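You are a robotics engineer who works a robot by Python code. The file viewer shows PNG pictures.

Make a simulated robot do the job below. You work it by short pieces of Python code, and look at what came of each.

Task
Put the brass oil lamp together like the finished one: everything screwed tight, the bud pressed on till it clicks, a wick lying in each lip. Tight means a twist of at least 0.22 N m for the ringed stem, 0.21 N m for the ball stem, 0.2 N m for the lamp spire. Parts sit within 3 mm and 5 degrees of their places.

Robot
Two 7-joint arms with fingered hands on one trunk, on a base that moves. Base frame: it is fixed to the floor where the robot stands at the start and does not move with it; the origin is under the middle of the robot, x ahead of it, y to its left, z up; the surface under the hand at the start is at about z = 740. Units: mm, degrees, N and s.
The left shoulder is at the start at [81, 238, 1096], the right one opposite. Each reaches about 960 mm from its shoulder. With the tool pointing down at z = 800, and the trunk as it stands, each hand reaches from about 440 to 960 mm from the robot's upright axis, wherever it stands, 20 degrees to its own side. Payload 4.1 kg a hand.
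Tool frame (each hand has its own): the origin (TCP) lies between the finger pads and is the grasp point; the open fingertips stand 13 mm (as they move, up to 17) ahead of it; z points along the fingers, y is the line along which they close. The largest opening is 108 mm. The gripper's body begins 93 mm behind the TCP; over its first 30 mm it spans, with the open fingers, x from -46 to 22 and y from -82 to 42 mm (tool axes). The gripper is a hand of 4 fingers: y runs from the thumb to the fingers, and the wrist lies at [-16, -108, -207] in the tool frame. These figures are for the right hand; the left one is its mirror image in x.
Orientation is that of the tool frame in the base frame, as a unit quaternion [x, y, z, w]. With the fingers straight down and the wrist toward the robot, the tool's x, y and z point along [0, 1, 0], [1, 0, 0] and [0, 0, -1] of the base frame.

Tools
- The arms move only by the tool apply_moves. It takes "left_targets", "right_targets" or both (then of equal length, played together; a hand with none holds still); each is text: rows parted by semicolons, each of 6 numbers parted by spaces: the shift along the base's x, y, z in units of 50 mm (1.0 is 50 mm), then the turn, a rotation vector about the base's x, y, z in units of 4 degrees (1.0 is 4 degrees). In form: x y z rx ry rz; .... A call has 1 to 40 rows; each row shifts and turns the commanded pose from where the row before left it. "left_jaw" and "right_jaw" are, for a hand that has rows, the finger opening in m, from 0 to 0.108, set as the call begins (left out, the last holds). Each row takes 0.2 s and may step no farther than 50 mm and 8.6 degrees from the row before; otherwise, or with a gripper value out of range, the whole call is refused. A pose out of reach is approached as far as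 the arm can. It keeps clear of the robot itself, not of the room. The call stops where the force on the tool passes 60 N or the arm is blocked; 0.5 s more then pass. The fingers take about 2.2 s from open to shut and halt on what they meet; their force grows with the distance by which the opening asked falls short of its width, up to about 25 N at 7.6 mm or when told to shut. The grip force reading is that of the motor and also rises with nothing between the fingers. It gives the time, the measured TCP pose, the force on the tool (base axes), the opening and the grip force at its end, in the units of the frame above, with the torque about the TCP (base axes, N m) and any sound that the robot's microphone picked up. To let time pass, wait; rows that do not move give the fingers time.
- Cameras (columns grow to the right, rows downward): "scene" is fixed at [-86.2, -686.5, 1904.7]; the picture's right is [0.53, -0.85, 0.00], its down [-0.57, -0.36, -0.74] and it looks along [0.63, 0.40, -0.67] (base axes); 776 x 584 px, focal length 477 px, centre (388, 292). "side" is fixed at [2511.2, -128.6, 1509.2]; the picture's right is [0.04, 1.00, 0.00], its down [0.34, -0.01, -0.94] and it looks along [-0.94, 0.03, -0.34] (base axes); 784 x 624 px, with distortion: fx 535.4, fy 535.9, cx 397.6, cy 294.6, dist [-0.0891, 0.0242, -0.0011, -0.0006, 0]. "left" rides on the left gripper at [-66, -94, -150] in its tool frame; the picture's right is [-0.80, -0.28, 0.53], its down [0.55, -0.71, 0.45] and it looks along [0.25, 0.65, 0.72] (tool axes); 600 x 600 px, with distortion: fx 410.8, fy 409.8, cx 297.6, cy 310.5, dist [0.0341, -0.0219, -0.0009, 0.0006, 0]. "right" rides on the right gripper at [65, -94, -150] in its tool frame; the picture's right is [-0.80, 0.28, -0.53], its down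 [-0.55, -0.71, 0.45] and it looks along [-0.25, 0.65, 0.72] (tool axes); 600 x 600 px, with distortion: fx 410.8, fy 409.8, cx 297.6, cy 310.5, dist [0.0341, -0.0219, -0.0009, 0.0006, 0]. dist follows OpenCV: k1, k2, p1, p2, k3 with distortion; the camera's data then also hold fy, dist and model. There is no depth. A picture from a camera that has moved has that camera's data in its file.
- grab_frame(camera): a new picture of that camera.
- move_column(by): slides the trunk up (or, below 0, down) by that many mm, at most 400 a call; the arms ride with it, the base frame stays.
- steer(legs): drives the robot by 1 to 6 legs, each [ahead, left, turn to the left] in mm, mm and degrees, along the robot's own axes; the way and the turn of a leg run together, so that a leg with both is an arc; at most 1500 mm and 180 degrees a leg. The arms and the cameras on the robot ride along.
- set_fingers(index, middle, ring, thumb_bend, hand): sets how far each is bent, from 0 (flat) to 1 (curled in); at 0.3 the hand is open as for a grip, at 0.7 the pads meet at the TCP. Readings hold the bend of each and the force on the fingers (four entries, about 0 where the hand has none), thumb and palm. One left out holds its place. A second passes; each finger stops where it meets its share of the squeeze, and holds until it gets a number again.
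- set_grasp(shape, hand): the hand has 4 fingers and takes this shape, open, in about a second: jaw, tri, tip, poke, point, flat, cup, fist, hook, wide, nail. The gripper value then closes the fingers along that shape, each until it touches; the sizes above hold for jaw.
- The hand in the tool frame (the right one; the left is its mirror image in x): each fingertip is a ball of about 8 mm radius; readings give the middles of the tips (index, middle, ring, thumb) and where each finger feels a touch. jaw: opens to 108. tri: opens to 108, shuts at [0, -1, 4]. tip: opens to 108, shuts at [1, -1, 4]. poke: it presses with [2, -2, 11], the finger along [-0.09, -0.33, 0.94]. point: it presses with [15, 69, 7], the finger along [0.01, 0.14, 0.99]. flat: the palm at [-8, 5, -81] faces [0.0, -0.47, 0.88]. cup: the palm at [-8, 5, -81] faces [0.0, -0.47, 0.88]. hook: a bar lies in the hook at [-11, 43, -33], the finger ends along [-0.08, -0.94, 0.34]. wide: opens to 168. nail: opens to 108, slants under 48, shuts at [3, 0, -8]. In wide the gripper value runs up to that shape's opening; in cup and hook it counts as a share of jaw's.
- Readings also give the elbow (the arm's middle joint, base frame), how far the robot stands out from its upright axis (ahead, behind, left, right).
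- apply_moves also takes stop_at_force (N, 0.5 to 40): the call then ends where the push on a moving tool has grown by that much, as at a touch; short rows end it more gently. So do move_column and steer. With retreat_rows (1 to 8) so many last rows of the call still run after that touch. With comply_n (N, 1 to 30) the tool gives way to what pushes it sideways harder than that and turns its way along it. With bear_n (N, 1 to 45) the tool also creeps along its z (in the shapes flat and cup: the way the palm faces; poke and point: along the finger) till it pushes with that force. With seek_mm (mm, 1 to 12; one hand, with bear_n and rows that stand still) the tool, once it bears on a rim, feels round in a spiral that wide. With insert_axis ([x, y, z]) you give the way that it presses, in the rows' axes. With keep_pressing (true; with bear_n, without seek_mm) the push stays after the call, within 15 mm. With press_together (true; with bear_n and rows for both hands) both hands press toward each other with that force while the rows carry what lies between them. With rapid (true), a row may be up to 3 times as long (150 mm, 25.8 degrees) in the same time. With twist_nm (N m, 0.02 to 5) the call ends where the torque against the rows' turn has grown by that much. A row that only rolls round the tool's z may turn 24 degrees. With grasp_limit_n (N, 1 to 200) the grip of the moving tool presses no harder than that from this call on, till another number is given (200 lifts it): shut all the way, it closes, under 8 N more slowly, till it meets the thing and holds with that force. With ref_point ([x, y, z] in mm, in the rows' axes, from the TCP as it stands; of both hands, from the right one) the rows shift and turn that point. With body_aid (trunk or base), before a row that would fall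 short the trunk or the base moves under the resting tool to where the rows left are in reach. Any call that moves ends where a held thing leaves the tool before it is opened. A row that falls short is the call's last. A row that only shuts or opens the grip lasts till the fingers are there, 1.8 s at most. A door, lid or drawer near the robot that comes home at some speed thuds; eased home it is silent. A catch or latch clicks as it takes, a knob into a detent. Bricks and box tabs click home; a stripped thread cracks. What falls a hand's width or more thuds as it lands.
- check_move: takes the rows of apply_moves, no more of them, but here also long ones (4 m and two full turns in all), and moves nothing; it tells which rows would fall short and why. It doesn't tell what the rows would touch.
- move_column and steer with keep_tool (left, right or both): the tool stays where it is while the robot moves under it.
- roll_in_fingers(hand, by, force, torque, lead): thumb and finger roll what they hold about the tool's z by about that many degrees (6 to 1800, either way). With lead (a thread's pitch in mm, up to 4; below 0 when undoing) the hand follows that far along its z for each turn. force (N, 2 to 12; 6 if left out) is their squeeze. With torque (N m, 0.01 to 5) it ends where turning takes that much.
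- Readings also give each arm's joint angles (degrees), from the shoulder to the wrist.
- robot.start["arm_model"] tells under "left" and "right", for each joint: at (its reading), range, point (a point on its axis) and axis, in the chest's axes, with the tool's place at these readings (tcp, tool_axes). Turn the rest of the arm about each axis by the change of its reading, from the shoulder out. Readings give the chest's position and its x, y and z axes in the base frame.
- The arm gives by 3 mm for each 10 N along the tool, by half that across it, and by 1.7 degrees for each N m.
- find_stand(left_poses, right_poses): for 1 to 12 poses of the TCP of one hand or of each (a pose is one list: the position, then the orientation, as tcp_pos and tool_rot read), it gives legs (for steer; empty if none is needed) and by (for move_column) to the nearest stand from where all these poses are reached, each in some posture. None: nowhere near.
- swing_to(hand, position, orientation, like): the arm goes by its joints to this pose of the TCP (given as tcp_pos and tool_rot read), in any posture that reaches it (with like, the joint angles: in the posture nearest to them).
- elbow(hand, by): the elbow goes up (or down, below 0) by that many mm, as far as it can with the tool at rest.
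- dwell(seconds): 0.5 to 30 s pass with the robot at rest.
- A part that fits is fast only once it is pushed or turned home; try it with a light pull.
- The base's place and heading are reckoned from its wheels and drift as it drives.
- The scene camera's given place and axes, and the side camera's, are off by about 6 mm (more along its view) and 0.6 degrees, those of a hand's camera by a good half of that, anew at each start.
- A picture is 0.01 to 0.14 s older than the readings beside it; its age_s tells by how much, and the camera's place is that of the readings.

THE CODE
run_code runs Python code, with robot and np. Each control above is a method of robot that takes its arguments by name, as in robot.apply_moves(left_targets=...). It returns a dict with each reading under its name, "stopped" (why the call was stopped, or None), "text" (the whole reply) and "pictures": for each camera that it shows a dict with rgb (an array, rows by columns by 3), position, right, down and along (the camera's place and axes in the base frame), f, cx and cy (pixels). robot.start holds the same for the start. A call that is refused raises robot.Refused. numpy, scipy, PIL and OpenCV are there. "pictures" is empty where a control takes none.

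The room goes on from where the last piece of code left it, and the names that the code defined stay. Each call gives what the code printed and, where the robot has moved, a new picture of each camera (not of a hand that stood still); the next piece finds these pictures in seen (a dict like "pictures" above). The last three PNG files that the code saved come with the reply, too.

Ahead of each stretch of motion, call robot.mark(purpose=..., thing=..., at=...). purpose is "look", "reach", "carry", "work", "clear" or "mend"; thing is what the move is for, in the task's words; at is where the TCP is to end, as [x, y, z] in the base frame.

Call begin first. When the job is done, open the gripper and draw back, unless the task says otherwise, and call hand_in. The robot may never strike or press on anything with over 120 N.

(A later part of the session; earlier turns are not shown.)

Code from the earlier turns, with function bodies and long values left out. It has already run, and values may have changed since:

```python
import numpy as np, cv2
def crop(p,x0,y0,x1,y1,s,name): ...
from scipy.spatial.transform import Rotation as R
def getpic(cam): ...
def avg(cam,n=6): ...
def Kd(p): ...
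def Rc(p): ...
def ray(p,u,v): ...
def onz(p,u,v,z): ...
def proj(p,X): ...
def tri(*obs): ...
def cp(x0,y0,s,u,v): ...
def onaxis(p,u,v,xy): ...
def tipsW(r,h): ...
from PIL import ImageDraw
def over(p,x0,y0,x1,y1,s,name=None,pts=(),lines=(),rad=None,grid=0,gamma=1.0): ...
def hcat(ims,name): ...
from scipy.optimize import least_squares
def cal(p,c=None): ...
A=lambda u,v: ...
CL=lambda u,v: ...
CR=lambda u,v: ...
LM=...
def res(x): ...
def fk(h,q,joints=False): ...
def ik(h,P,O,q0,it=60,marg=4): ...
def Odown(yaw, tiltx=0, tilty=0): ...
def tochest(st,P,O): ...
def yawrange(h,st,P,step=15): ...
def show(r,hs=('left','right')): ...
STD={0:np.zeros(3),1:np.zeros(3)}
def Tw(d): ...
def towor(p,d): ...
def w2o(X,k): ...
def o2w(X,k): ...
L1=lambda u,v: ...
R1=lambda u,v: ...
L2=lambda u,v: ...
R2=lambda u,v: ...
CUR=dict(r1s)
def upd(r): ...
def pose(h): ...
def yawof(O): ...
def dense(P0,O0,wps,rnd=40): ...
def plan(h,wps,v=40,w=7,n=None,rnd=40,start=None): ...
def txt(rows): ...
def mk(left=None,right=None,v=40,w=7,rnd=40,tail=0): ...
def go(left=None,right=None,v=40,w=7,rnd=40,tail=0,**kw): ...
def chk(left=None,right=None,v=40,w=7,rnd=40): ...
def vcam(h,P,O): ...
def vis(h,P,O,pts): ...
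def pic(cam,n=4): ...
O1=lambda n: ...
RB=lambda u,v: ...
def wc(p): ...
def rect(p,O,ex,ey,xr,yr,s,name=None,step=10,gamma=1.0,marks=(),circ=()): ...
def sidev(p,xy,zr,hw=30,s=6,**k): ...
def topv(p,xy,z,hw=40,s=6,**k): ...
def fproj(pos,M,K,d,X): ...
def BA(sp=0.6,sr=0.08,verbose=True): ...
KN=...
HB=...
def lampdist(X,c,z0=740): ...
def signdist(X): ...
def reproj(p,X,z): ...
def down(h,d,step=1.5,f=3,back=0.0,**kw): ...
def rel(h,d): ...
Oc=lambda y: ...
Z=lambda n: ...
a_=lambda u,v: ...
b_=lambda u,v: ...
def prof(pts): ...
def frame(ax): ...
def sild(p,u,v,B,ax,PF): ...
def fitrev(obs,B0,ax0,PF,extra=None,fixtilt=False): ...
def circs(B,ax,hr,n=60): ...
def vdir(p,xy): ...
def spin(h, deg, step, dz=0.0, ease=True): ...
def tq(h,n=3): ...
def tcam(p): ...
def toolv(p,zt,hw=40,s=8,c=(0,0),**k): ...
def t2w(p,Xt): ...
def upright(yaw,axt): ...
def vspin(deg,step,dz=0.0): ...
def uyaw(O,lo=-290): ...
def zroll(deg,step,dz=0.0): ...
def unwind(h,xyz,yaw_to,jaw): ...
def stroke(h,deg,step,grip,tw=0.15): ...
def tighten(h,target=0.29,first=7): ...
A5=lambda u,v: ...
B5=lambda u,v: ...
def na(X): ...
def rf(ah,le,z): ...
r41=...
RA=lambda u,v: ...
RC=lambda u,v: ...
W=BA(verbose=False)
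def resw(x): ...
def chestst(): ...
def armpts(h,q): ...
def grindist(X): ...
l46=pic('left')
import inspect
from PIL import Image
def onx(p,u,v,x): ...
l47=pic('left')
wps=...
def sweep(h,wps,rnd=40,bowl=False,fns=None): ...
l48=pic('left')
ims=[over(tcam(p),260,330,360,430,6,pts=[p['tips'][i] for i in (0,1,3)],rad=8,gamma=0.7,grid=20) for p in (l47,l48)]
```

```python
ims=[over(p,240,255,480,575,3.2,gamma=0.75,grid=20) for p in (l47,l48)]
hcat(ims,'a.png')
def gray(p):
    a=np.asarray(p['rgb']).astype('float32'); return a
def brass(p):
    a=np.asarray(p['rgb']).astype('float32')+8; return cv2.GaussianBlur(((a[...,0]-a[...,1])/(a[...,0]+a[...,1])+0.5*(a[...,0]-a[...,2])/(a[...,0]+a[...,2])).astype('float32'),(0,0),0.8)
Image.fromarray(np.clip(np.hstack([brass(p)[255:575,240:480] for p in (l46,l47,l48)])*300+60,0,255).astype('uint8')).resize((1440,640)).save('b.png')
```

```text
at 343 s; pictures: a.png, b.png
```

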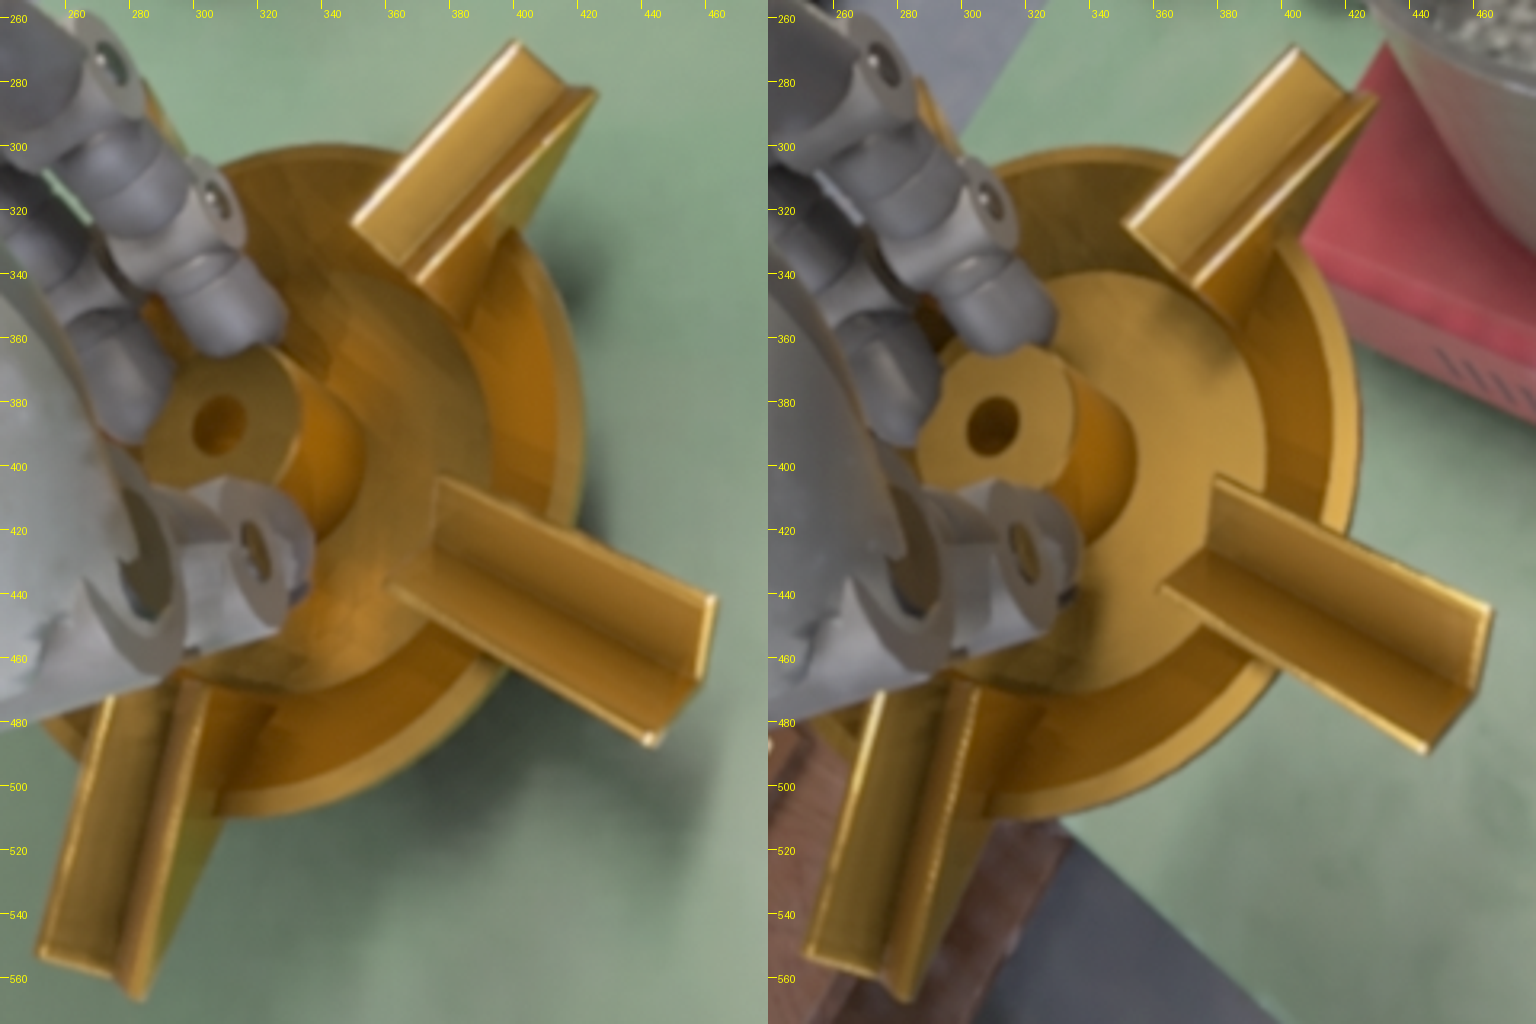

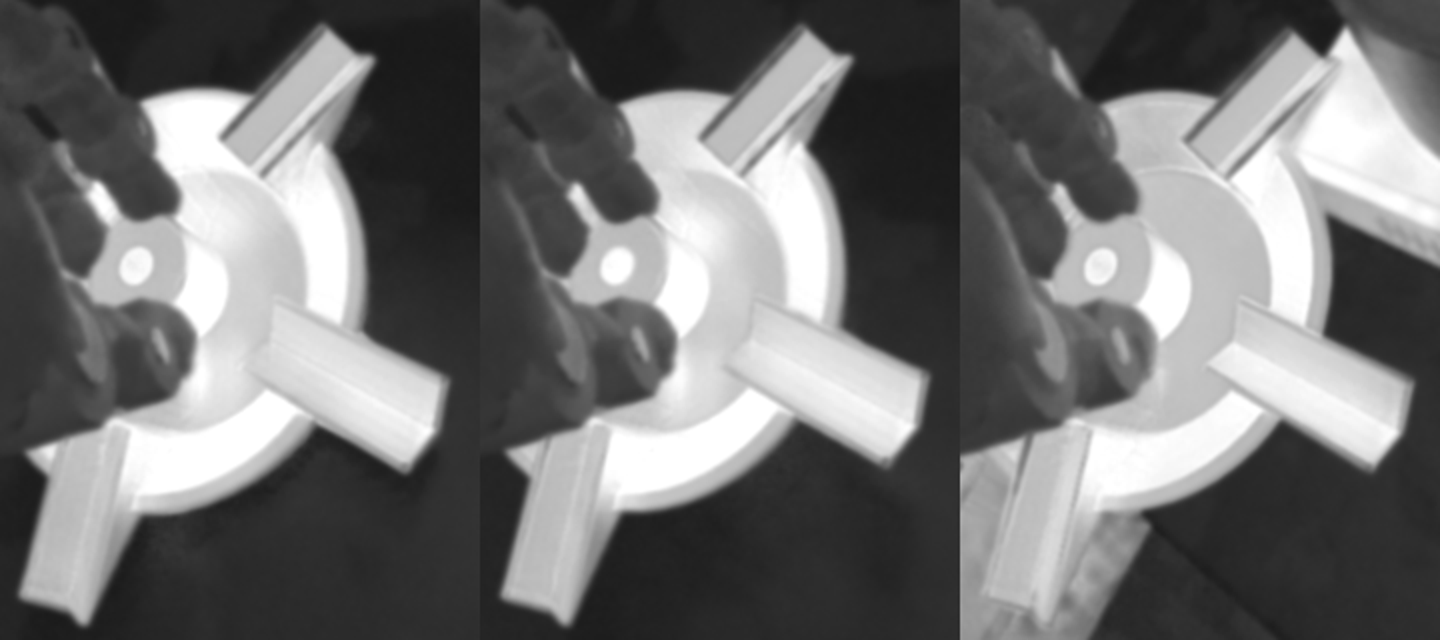

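```python
A47=[(516,40),(599,93),(352,222),(414,283),(717,598),(654,746),(439,477),(385,584),(36,956),(141,1001),(220,425)]
A48=[(529,46),(610,100),(356,224),(424,288),(726,609),(659,753),(448,475),(392,587),(37,954),(140,1003),(225,426)]
def bowlmodel(m):
    ro,ri,hw,zl=m; out=[]
    for k,rr,s in [(1,ro,-1),(1,ro,1),(1,ri,-1),(1,ri,1),(2,ro,-1),(2,ro,1),(2,ri,-1),(2,ri,1),(3,ro,1),(3,ro,-1)]:
        a=np.radians(90+72*k); e=np.array([np.cos(a),np.sin(a),0]); t=np.array([-np.sin(a),np.cos(a),0]); out.append(rr*e+s*hw*t+[0,0,zl])
    return np.array(out+[[0,0,0]])
def bowlfit(p,uv,m,free=False):
    q=tcam(p); uv=np.array(uv)
    def res(x):
        mm=m if not free else [m[0],x[6],x[7],x[8]]
        X=R.from_rotvec(np.radians(x[3:6])).apply(bowlmodel(mm))+x[:3]; w=np.ones((11,1)); w[-1]=3
        return ((proj(q,X)-uv)*w).ravel()
    so=least_squares(res,[0,0,1.5,0,0,0]+(list(m[1:]) if free else [])); print(np.round(so.x,2),'rms %.2f'%np.sqrt((so.fun**2).mean())); return so.x
for ro in (70,71.5):
  for A,p in ((A47,l47),(A48,l48)):
    x=bowlfit(p,[cp(240,255,3.2,*a) for a in A],[ro,34,8,1],True)
for A,p in ((A47,l47),(A48,l48)):
    x=bowlfit(p,[cp(240,255,3.2,*a) for a in A],[70,33.7,8.3,1])
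```

```text
[-1.5  0.4  2.9  1.1 -0.3 -0.1 34.1  8.1  0.6] rms 0.81
[-2.2 -0.   3.1  0.9  0.7  0.4 34.   8.2  0.6] rms 0.51
[-0.2  2.4  6.2  1.1 -0.3 -0.1 34.8  8.3  0.6] rms 0.81
[-0.8  2.   6.5  0.9  0.7  0.4 34.7  8.3  0.7] rms 0.51
[-1.6  0.3  2.7  1.4 -0.6 -0.1] rms 0.92
[-2.2 -0.1  3.   1.2  0.4  0.4] rms 0.60
at 343 s; pictures: none, as the robot has not moved
```

```python
pa=pic('left',8)
r=upd(robot.dwell(seconds=1.5)); print(r['clock'],r['left_contact_force'],r['left_touch'],r['left_fingertips'],r['left_finger_gap'])
pb=pic('left',8)
def shift(pa,pb,box):
    x0,y0,x1,y1=box
    a=cv2.GaussianBlur(np.asarray(pa['rgb']).astype('float32')[y0:y1,x0:x1].mean(2),(0,0),0.8); b=cv2.GaussianBlur(np.asarray(pb['rgb']).astype('float32')[y0:y1,x0:x1].mean(2),(0,0),0.8)
    M=np.eye(2,3,dtype='float32'); cc,M=cv2.findTransformECC(a,b,M,cv2.MOTION_TRANSLATION,(3,100,1e-6),None,1); return np.round(M[:,2].astype(float),3).tolist(),round(cc,4)
for nm,box in dict(hole=(294,374,322,402),lipA=(348,310,385,348),lipB=(358,398,395,448),lipC=(262,500,300,560),finger=(262,255,290,292),thumb=(300,412,328,445),bg=(380,30,480,130)).items(): print(nm,shift(pa,pb,box))
```

```text
344.0 [0.4, 0.7, -3.8] [[-8.8, 11.0, 3.5], [6.7, 7.5, 3.2], None, [-1.5, -12.9, 2.2]] [[-10.3, 15.9, 3.5], [9.3, 12.6, 3.3], [25.9, -4.7, -71.1], [1.7, -17.7, 1.8]] 17.7
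hole ([-0.066, -0.372], 0.9749)
lipA ([0.084, -0.06], 0.9903)
lipB ([-0.341, -0.349], 0.9475)
lipC ([-1.154, -0.116], 0.966)
finger ([0.017, 0.029], 0.9969)
thumb ([-0.254, 0.553], 0.9393)
bg ([-0.419, 0.54], 0.9884)
at 344 s; pictures: scene, side
```

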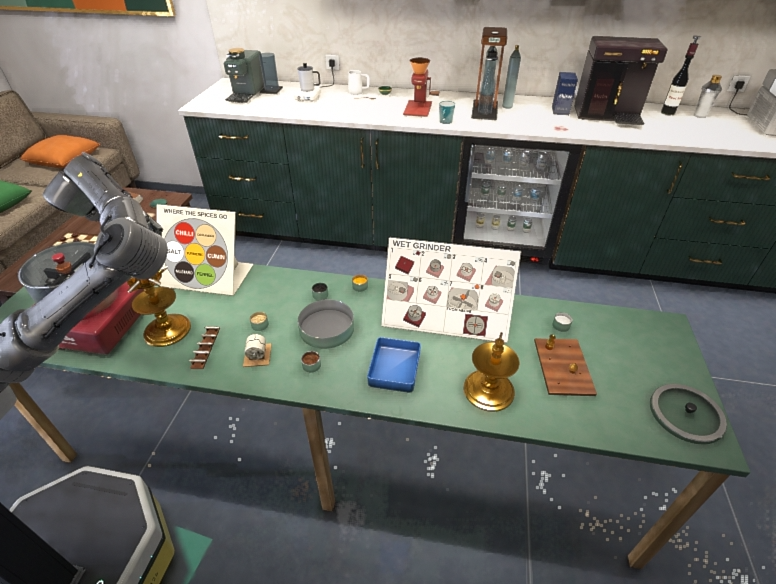

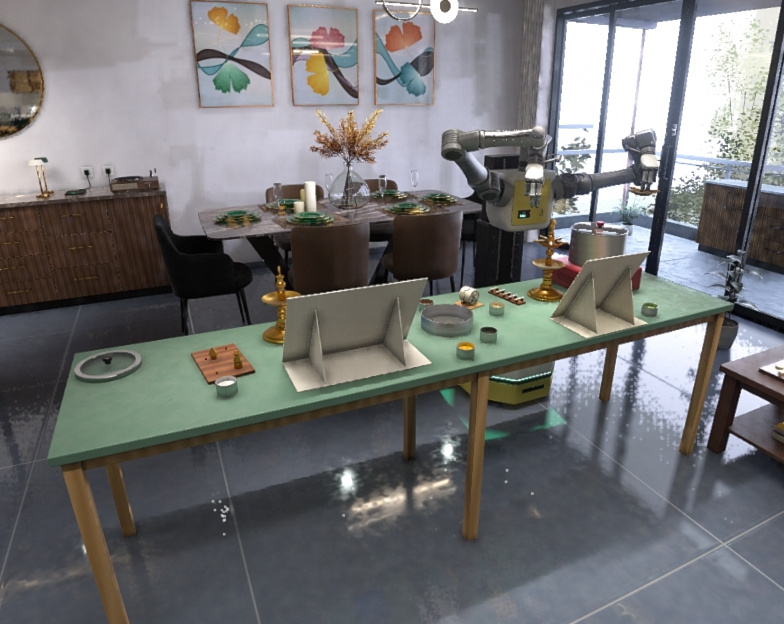

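```python
robot.mark(purpose='carry',thing='bowl',at=[647,99,1150])
r=upd(robot.steer(legs=[[22,-1008,0]])); show(r)
ST=3; STD[3]=STD[2].copy()
l49=pic('left'); r43=pic('right')
ims=[over(tcam(p),260,330,360,430,6,pts=[p['tips'][i] for i in (0,1,3)],rad=8,gamma=0.7,grid=20) for p in (l48,l49)]
hcat(ims,'a.png'); print(STD)
```

```text
t 349.8 stopped: None | base [264.7, -375.6, 20.3] chest [265.2, -371.2, 1094.1]
left tcp [640.8, 89.4, 1148.7] yaw -11.1 z [-0.002, -0.007, -1.0] F [-0.8, 0.4, -3.1] T [0.0, 0.0, -0.01] gap 16.7 grip 19.1 tri
   ff [10.0, 6.9, 0.0, 0.0, 15.0, 0.0] tips [[-9.0, 14.7, 3.4], [10.1, 12.9, 4.0], [25.9, -4.7, -71.1], [1.0, -18.6, 2.7]] q [62.3, 85.7, -17.1, 126.0, 102.8, -85.9, 30.1] elb [279.3, 254.3, 1168.1]
right tcp [848.2, -463.7, 1124.3] yaw -22.0 z [0.003, -0.001, -1.0] F [0.9, 0.8, -0.1] T [0.0, 0.04, 0.01] gap 47.7 grip 0.1 tri
   ff [0.0, 0.1, 0.0, 0.1, 0.1, 0.1] tips [[9.4, 31.3, 3.9], [-9.0, 31.1, 4.0], [-27.3, -7.9, -60.1], [-3.1, -32.1, 3.1]] q [126.0, 81.1, -96.3, 112.7, -91.6, 96.7, -87.3] elb [673.9, -767.2, 1330.6]
   extra {'left_touch': [[-8.1, 10.5, 4.5], [7.4, 8.1, 4.4], None, [-1.2, -13.2, 3.4]]}
{0: array([0., 0., 0.]), 1: array([-0.5,  8.8,  0.5]), 2: array([-4.4,  2.7,  0.4]), 3: array([-4.4,  2.7,  0.4])}
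at 350 s; pictures: scene, right, left, side, a.png
```

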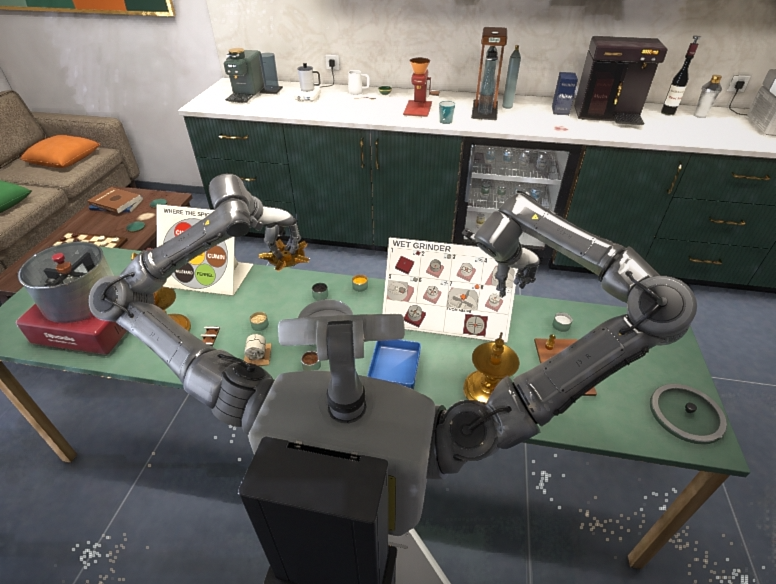

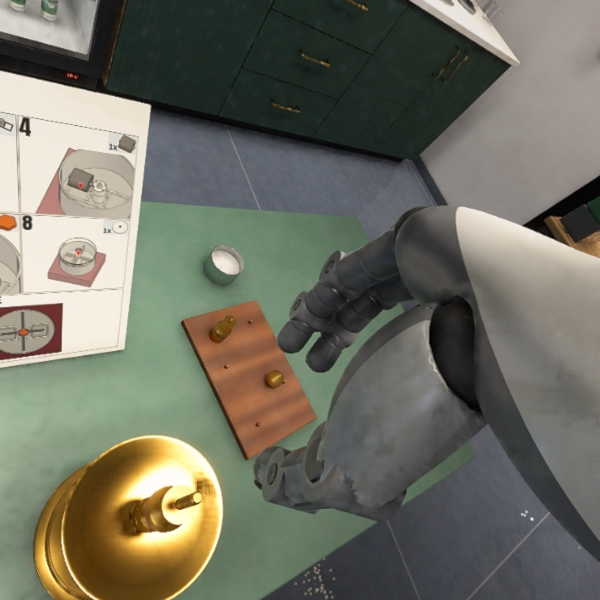

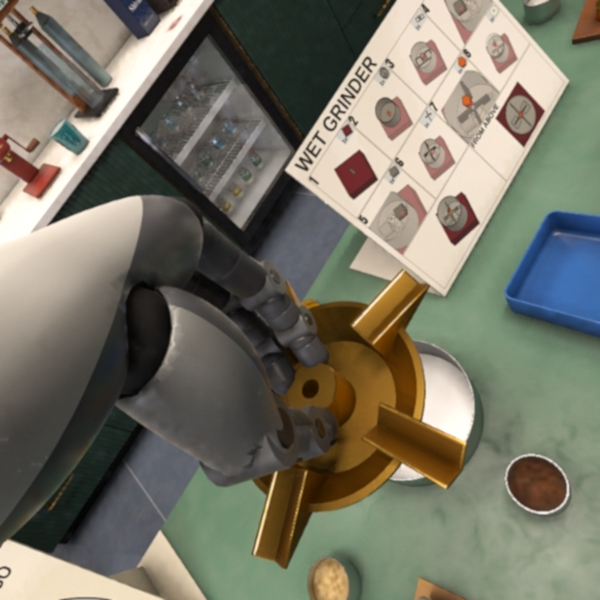

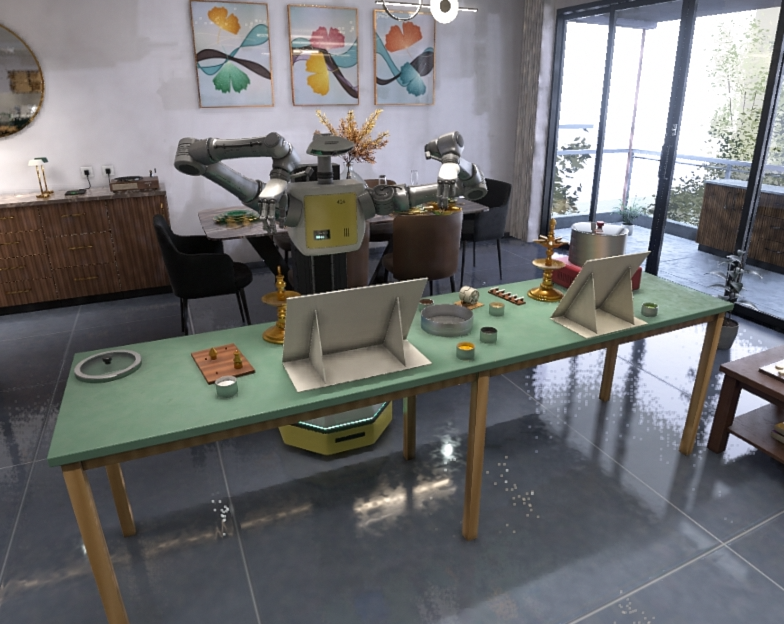

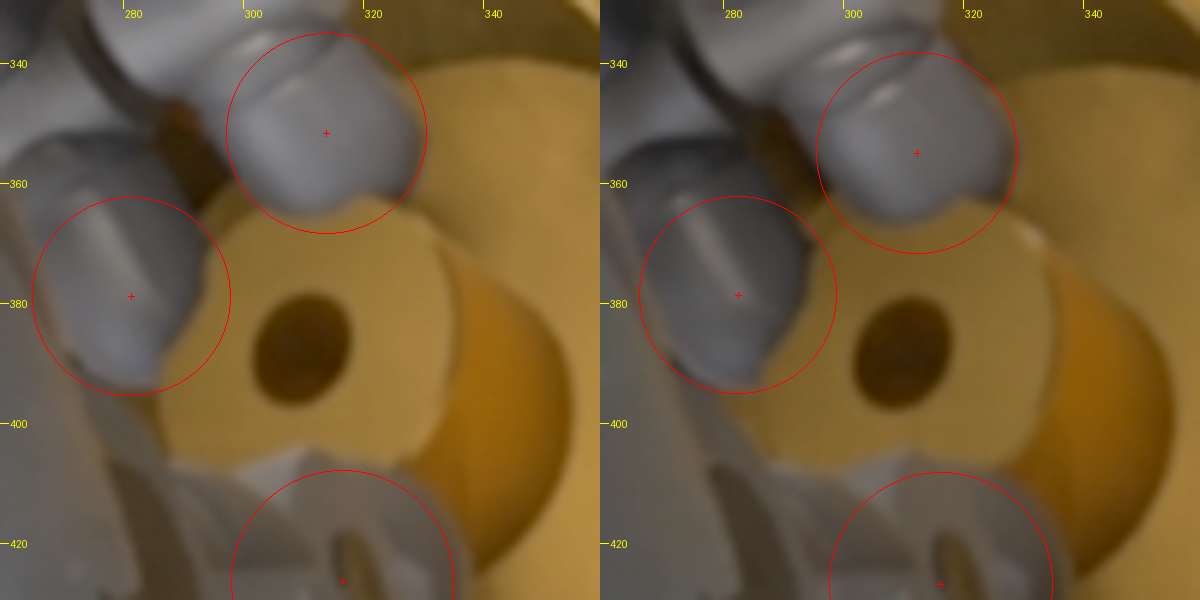

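```python
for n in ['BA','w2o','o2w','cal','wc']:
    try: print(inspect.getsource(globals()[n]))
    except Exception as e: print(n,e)
print({k:np.round(v,1).tolist() for k,v in W.items()})
print(type(LM)); print({k:len(v) for k,v in LM.items()} if isinstance(LM,dict) else len(LM)); print(KN)
pts=[O1(k) for k in ['spiretop','budtop','peg','peg2','bc1','bc2','bc3','bc4']]
over(r43,170,290,330,470,6,'a.png',pts=pts,grid=20,gamma=0.8)
stud=w2o(o2w(np.array([818,-470.2,989]),1),3); print(stud)
over(r43,100,455,230,560,8,'b.png',pts=[stud,stud-[0,0,34]],grid=20,gamma=1.2)
```

```text
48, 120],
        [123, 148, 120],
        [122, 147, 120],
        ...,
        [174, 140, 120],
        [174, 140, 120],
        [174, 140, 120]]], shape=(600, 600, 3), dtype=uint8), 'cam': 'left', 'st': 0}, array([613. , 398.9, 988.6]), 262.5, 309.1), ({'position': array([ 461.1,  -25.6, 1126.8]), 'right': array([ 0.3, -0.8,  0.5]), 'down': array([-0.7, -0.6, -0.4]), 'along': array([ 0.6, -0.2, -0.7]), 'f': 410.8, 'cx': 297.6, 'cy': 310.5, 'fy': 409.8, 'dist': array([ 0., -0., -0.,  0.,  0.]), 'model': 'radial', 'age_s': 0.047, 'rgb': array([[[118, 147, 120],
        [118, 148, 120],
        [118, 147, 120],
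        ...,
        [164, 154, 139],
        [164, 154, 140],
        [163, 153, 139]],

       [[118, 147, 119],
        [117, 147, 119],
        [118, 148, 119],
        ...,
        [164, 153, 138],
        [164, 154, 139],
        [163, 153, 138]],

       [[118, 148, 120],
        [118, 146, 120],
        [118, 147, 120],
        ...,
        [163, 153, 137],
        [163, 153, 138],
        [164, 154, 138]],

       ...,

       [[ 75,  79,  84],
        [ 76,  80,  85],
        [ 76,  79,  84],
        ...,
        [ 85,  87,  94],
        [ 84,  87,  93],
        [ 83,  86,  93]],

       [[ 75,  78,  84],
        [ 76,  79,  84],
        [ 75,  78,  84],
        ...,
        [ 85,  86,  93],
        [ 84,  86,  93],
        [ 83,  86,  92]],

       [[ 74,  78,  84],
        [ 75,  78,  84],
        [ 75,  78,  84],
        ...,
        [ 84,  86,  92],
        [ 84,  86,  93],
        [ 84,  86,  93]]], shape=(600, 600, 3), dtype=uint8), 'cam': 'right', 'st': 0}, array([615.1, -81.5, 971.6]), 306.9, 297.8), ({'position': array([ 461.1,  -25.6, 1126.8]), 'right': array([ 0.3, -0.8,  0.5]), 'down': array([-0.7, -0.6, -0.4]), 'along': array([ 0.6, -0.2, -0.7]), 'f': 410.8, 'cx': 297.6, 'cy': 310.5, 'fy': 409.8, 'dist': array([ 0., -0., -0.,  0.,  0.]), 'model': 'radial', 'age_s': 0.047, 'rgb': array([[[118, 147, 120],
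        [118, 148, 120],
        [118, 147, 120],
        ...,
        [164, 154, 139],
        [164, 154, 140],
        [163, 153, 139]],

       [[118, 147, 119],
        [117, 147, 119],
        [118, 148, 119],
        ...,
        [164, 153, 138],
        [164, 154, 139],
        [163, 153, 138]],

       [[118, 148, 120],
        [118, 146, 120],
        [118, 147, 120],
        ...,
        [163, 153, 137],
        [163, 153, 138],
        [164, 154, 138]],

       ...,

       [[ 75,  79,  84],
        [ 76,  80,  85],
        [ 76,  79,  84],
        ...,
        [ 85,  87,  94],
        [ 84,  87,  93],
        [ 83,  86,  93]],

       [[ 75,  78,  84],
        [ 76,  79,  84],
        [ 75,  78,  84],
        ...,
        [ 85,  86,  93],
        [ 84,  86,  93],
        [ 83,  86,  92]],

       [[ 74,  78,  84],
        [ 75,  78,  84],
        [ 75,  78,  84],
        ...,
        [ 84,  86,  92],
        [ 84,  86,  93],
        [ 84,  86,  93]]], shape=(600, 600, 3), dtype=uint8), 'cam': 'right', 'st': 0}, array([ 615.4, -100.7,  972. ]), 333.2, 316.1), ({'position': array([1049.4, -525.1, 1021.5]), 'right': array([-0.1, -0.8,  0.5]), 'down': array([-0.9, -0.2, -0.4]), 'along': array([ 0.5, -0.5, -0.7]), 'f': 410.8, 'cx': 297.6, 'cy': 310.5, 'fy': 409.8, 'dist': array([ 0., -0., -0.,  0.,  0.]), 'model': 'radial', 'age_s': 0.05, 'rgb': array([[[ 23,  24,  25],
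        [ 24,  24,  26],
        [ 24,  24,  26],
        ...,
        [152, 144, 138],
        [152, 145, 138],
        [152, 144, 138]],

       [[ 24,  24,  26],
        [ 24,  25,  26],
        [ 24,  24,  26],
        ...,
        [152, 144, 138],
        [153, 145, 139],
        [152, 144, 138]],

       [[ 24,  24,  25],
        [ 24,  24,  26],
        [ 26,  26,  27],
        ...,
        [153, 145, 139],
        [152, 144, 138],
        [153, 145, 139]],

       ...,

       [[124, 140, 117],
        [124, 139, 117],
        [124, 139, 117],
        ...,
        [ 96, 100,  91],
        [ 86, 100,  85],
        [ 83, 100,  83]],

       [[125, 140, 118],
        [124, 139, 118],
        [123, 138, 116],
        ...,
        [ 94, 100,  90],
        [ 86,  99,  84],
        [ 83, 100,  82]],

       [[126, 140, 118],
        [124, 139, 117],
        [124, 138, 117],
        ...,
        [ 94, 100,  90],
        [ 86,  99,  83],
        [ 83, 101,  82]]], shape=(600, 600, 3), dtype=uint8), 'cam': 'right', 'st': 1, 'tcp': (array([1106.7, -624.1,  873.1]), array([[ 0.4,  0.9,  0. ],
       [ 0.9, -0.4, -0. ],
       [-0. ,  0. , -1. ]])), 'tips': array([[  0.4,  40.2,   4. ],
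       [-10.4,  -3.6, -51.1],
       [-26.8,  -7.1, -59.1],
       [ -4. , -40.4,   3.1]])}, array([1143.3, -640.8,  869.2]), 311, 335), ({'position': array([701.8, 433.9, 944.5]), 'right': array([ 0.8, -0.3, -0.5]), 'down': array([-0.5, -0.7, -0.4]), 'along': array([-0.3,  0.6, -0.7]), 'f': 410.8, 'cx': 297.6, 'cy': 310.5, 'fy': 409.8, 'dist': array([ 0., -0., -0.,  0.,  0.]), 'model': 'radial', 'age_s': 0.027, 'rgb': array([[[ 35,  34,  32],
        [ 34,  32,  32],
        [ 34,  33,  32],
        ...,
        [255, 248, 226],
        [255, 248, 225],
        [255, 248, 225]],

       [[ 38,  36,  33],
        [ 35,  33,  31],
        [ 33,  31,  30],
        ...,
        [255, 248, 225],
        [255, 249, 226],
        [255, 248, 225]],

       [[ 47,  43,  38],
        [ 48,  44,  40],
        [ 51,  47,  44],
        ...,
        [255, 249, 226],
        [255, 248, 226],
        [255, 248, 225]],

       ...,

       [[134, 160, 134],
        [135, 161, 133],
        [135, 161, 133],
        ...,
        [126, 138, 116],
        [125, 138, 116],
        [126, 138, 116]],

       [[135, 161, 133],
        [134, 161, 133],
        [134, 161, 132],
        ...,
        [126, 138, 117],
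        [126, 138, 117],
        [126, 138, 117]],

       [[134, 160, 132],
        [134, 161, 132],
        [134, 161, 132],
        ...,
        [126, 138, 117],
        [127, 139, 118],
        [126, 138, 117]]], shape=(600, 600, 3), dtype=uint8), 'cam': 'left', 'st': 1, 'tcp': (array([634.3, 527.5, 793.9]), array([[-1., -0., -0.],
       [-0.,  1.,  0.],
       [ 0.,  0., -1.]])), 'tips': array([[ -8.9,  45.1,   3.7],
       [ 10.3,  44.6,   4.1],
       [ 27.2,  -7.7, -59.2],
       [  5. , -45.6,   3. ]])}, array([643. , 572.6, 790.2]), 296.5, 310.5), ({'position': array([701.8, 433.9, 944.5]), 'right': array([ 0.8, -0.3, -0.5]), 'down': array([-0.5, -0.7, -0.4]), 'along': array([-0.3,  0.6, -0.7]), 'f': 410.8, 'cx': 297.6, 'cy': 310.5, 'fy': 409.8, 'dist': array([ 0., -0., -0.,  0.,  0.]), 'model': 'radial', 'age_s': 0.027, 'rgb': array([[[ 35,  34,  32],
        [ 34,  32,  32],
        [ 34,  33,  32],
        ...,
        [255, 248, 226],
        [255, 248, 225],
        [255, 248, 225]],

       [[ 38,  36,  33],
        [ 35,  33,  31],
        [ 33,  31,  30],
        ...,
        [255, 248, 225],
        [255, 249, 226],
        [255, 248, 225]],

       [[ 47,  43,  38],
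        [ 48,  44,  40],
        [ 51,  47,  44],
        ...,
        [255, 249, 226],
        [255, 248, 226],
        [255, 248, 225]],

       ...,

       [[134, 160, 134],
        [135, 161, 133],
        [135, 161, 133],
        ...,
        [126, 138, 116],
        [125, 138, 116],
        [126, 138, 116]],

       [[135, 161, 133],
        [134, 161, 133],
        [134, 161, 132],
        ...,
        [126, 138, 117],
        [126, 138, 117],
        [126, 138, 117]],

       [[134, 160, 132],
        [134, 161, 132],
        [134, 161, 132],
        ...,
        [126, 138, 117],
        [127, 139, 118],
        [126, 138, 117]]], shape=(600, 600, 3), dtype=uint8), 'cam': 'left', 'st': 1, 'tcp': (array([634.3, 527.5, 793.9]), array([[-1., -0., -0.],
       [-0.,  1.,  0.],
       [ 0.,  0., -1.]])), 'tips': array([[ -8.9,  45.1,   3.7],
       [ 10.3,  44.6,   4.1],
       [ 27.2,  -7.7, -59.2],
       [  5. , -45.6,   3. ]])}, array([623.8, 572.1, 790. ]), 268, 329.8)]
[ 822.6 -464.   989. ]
at 350 s; pictures: a.png, b.png
```

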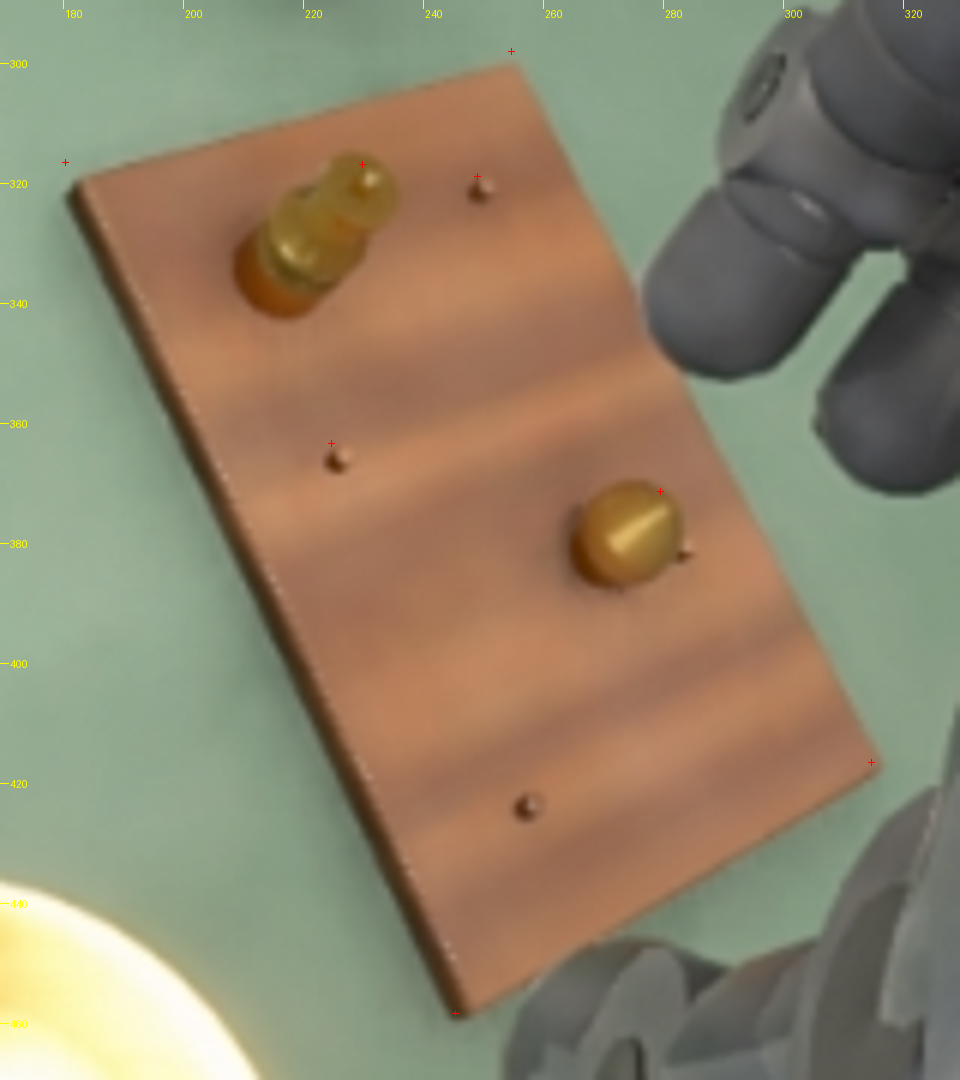

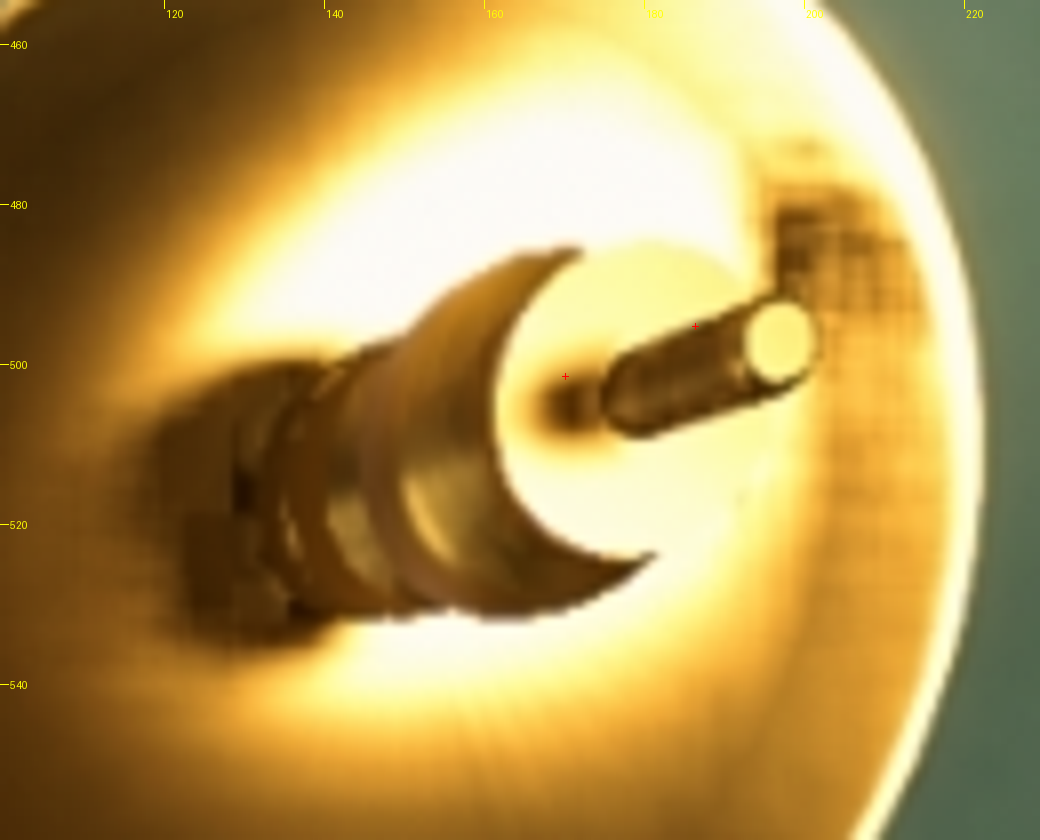

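```python
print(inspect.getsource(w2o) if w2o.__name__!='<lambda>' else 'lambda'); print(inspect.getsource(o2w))
st=onz(r43,*cp(100,455,8,781,342),989); print('stud top',st, 'shoulder',onz(r43,*cp(100,455,8,640,400),955))
a=over(r41,150,280,330,470,4.5,grid=20,gamma=0.8,pts=[w2o(W[k],1) for k in ['spiretop','budtop','peg','peg2','bc1','bc2','bc3','bc4']]); b=over(r41,100,455,230,560,6,pts=[(818,-470.2,989),(818,-470.2,955)],grid=20,gamma=1.2); hcat([a,b],'a.png')
for k in W: print(k,np.round(w2o(W[k],1),1))
```

```text
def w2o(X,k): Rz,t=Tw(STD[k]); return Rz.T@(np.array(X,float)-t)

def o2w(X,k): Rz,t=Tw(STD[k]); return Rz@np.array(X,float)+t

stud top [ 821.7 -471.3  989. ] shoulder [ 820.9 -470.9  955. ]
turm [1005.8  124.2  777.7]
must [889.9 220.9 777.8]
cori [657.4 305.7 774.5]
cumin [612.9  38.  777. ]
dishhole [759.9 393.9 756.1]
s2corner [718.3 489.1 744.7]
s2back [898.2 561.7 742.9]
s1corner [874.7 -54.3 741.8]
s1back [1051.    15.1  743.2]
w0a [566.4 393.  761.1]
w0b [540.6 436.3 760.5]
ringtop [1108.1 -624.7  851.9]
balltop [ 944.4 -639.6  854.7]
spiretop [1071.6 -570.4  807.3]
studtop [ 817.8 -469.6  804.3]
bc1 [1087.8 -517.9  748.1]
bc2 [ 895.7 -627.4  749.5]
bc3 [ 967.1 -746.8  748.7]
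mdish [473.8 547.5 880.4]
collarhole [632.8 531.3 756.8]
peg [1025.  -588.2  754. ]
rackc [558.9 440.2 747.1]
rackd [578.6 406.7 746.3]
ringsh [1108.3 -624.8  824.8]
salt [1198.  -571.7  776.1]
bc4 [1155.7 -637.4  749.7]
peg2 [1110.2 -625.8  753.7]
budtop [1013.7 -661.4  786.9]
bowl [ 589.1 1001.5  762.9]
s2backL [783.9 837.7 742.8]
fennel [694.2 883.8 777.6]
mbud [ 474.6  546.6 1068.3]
at 350 s; pictures: a.png
```

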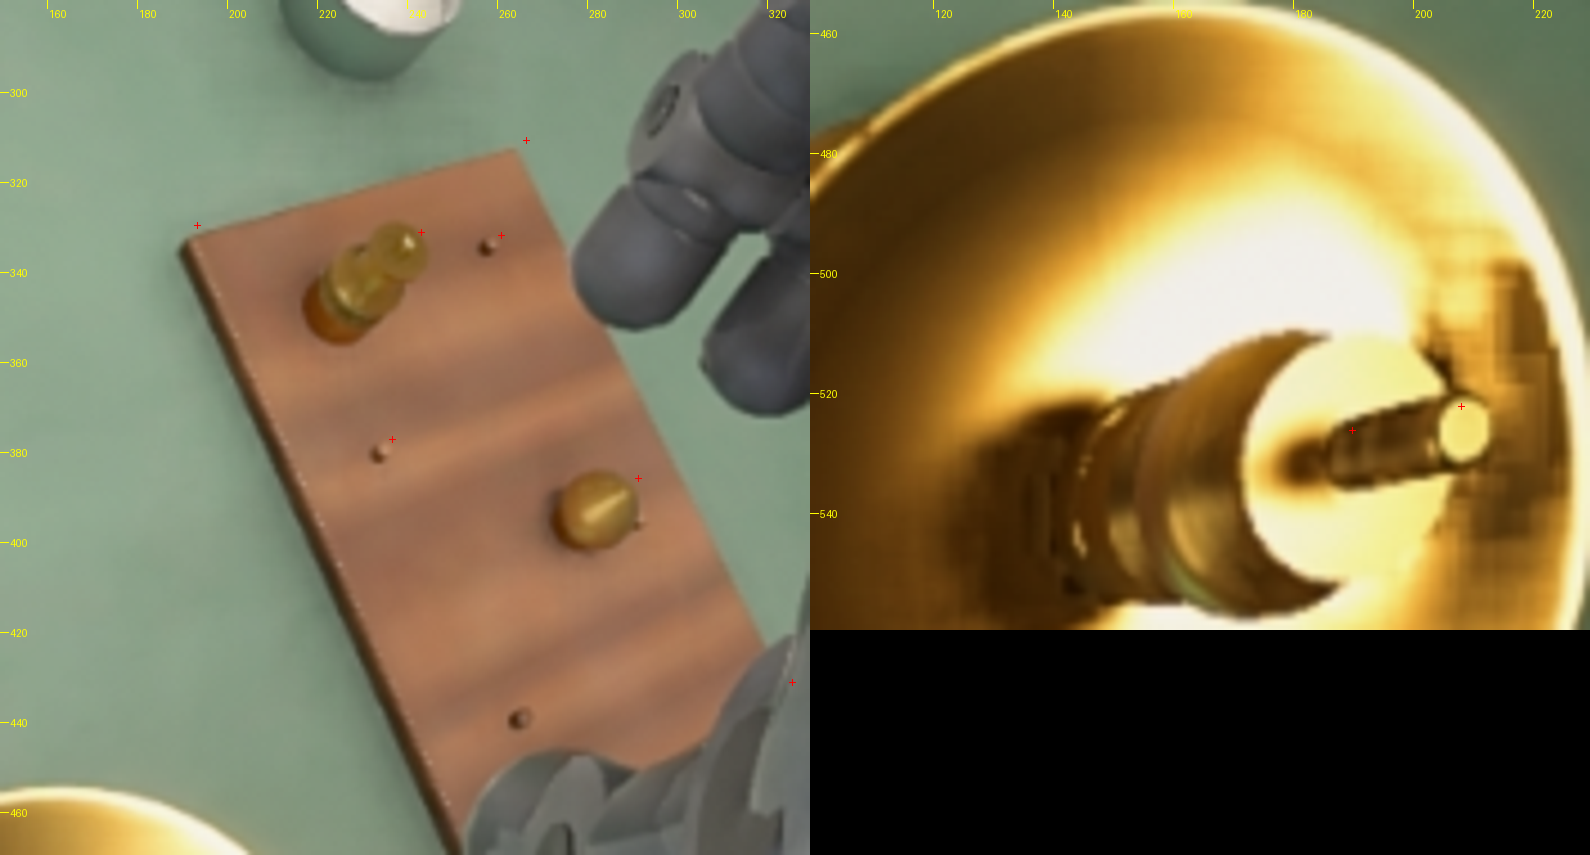

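```python
A=[(cp(150,280,4.5,*a),cp(170,290,6,*b),z) for a,b,z in [((189,240),(79,178),749),((517,149),(516,62),749),((489,244),(484,187),754),((381,451),(341,456),754),((523,718),(531,804),754)]]
X1=[onz(r41,*a,z) for a,b,z in A]+[onz(r41,*cp(100,455,6,654,430),989)]; X3=[onz(r43,*b,z) for a,b,z in A]+[st]
for a,b in zip(X1,X3): print(np.round(a,1),np.round(b,1),np.round(b-a,1))
LAMP=np.array([822.5,-471.5])
PR=np.array([742,-662,895.]); OR=Odown(38)
vis('right',PR,OR,{'stud':(*LAMP,989),'bowlL':(LAMP[0]-35,LAMP[1]+35,1012),'bowlR':(LAMP[0]+35,LAMP[1]-35,1012),'sh':(*LAMP,955),'dish':(*LAMP,884),'hand':(*LAMP,1030)})
c=vcam('right',PR,OR)['position']; print(c,np.degrees(np.arctan2(c[1]-LAMP[1],c[0]-LAMP[0])))
OL=Odown(-55); hole=np.array([-2.2,-0.3,3.2]); PL=np.array([*LAMP,0])-OL@hole; PL[2]=1030; print(PL)
wl=[((800,-400,1075),Odown(-50)),(PL+[0,0,12],OL),(PL,OL)]; wr=[((775,-640,1070),Odown(5)),(PR,OR)]
chk(left=wl,right=wr,v=36)
sweep('right',wr,fns={'lamp':lambda X:lampdist(X,LAMP)})
```

```text
[1081.4 -515.3  749. ] [1088.7 -514.5  749. ] [7.4 0.8 0. ]
[1151.3 -633.9  749. ] [1158.1 -632.5  749. ] [6.8 1.4 0. ]
[1105.3 -620.9  754. ] [1112.1 -621.   754. ] [ 6.8 -0.1  0. ]
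[1020.2 -584.3  754. ] [1027.2 -584.3  754. ] [ 7. -0.  0.]
[ 941.6 -637.6  754. ] [ 948.5 -637.2  754. ] [6.8 0.5 0. ]
[ 815.7 -470.7  989. ] [ 821.7 -471.3  989. ] [ 5.9 -0.6  0. ]
right [ 742. -662.  895.] 38 stud(331,-58) m-58 d281 | bowlL(270,-197) m-197 d282 | bowlR(437,-35) m-35 d282 | sh(295,7) m7 d290 | dish(241,109) m109 d319 | hand(386,-158) m-158 d276
[ 627.6 -667.  1045.3] -134.91884074370773
[ 824.5 -470.5 1030. ]
right hand would fall short: row 16, 17, 18, 19 (row 16: joint 7 at its end (1 is at the shoulder); short by 4.0 mm and 1.0 degrees; another posture of the arm reaches the last pose; with body_aid the robot looks for a place from which the rows are in reach)
left fingertips at the last pose, as now bent (base frame): [[826.0, -489.0, 1025.0], [841.0, -477.0, 1025.0], [844.0, -452.0, 1100.0], [815.0, -456.0, 1026.0]]
right fingertips at the last pose, as now bent (base frame): [[761.0, -636.0, 892.0], [772.0, -651.0, 892.0], [753.0, -689.0, 956.0], [719.0, -685.0, 893.0]]
[ 848. -464. 1124.] -22 True [125.  80. -97. 112. -92.  96. -87.] ['lamp hand 30 arm 207 bowl 0']
[ 835. -494. 1115.] -17 True [125.  87. -96. 117. -93.  94. -93.] ['lamp hand 26 arm 200 bowl 0']
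[ 823. -525. 1105.] -13 True [ 125.   95.  -96.  122.  -93.   91. -100.] ['lamp hand 47 arm 200 bowl 0']
[ 810. -556. 1096.] -8 True [ 125.  102.  -96.  125.  -93.   88. -108.] ['lamp hand 66 arm 206 bowl 0']
[ 797. -587. 1086.] -3 True [ 124.  110.  -96.  127.  -93.   86. -117.] ['lamp hand 88 arm 219 bowl 0']
[ 785. -616. 1076.] 2 True [ 124.  118.  -97.  129.  -92.   83. -128.] ['lamp hand 92 arm 235 bowl 0']
[ 775. -636. 1057.] 7 True [ 123.  125.  -99.  130.  -91.   78. -138.] ['lamp hand 88 arm 244 bowl 0']
[ 767. -645. 1028.] 13 True [ 121.  130. -102.  131.  -91.   72. -147.] ['lamp hand 77 arm 243 bowl 0']
[ 761. -649.  995.] 19 True [ 119.  133. -108.  132.  -91.   65. -156.] ['lamp hand 70 arm 239 bowl 0']
[ 755. -654.  962.] 25 True [ 118.  136. -114.  132.  -91.   59. -166.] ['lamp hand 58 arm 227 bowl 0']
[ 748. -658.  928.] 32 False [  88.  132. -100.  134.  -90.   39. -168.] ['lamp hand 57 arm 205 bowl 0']
[ 742. -662.  895.] 38 False [  29.  131.  -62.  135.  -89.   11. -168.] ['lamp hand 61 arm 187 bowl 0']
at 350 s; pictures: scene, side
```

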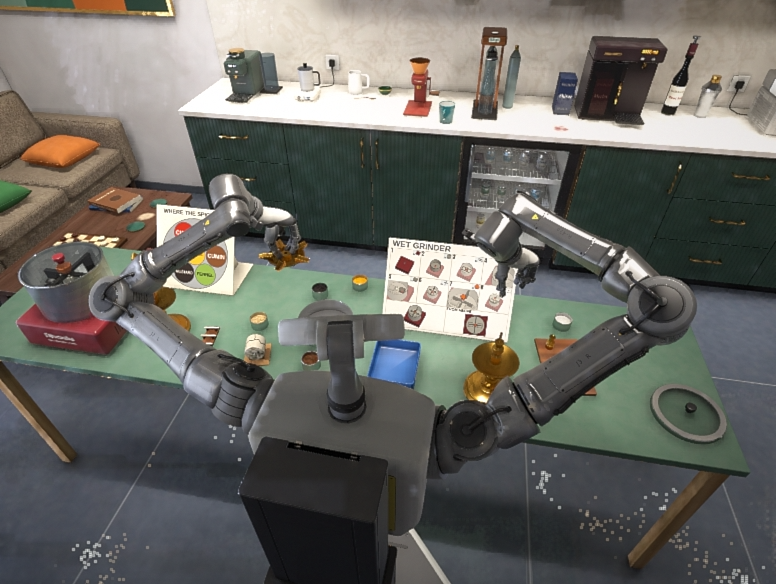

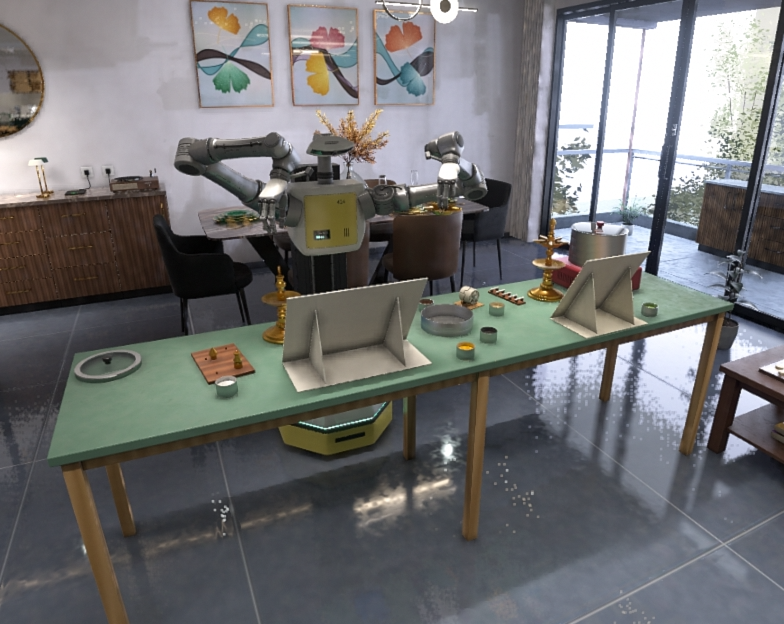

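```python
sp=w2o(W['spiretop'],1)+[6.9,0.4,0]; print(sp)
OL=Odown(-48); PL=np.array([*LAMP,0])-OL@hole; PL[2]=1030
PA=PL+[0,112,8]
vis('left',PA,OL,{'stud':(*LAMP,989),'sh':(*LAMP,955),'dish':(*LAMP,884)})
OR=Odown(-25); PR=np.array([sp[0],sp[1],845.])
wl=[(PA,OL)]; wr=[((1010,-545,1040),Odown(-24)),(PR,OR)]
vis('right',PR,OR,{'top':sp,'base':(sp[0],sp[1],749)})
sweep('right',wr,fns={'lamp':lambda X:lampdist(X,LAMP)})
chk(left=wl,right=wr,v=36)
c=vcam('left',PA,OL); im=Image.fromarray(l49['rgb'].astype('uint8')); d=ImageDraw.Draw(im)
for z in (989,955,884):
    q=proj(c,(*LAMP,z))[0]; d.ellipse([q[0]-4,q[1]-4,q[0]+4,q[1]+4],outline=(255,0,0))
im.save('a.png')
```

```text
[1078.5 -570.   807.3]
left [ 824.3 -358.3 1038. ] -48 stud(405,239) m116 d268 | sh(422,268) m124 d294 | dish(450,313) m149 d353
right [1078.5 -570.   845. ] -25 top(256,418) m50 d220 | base(212,443) m69 d271
[ 848. -464. 1124.] -22 True [125.  80. -97. 112. -92.  96. -87.] ['lamp hand 30 arm 207 bowl 0']
[ 878. -479. 1109.] -22 True [123.  82. -98. 110. -95.  93. -90.] ['lamp hand 13 arm 184 bowl 0']
[ 908. -494. 1093.] -23 True [120.  82. -99. 107. -97.  90. -94.] ['lamp hand 22 arm 165 bowl 0']
[ 938. -509. 1077.] -23 True [ 117.   83. -100.  103.  -99.   87.  -97.] ['lamp hand 48 arm 149 bowl 0']
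[ 968. -524. 1062.] -23 True [ 115.   83. -101.   99. -100.   83. -100.] ['lamp hand 68 arm 136 bowl 0']
[ 996. -538. 1044.] -24 True [ 112.   82. -102.   94. -101.   79. -102.] ['lamp hand 73 arm 128 bowl 0']
[1016. -547. 1018.] -24 True [ 109.   81. -103.   92. -102.   76. -103.] ['lamp hand 81 arm 114 bowl 0']
[1030. -552.  984.] -24 True [ 105.   80. -104.   90. -104.   72. -101.] ['lamp hand 82 arm 96 bowl 0']
[1042. -557.  950.] -24 True [ 102.   78. -105.   88. -106.   68. -100.] ['lamp hand 76 arm 83 bowl 0']
[1054. -561.  915.] -25 True [  99.   77. -106.   86. -107.   65.  -99.] ['lamp hand 73 arm 81 bowl 0']
[1066. -566.  880.] -25 True [  95.   75. -107.   83. -108.   61.  -98.] ['lamp hand 64 arm 72 bowl 0']
[1078. -570.  845.] -25 True [  92.   72. -107.   80. -109.   57.  -97.] ['lamp hand 49 arm 57 bowl 0']
every row is in reach
left fingertips at the last pose, as now bent (base frame): [[827.0, -377.0, 1033.0], [840.0, -362.0, 1033.0], [841.0, -338.0, 1108.0], [812.0, -345.0, 1034.0]]
right fingertips at the last pose, as now bent (base frame): [[1111.0, -575.0, 842.0], [1103.0, -592.0, 842.0], [1060.0, -592.0, 906.0], [1049.0, -560.0, 843.0]]
at 350 s; pictures: scene, side, a.png
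```

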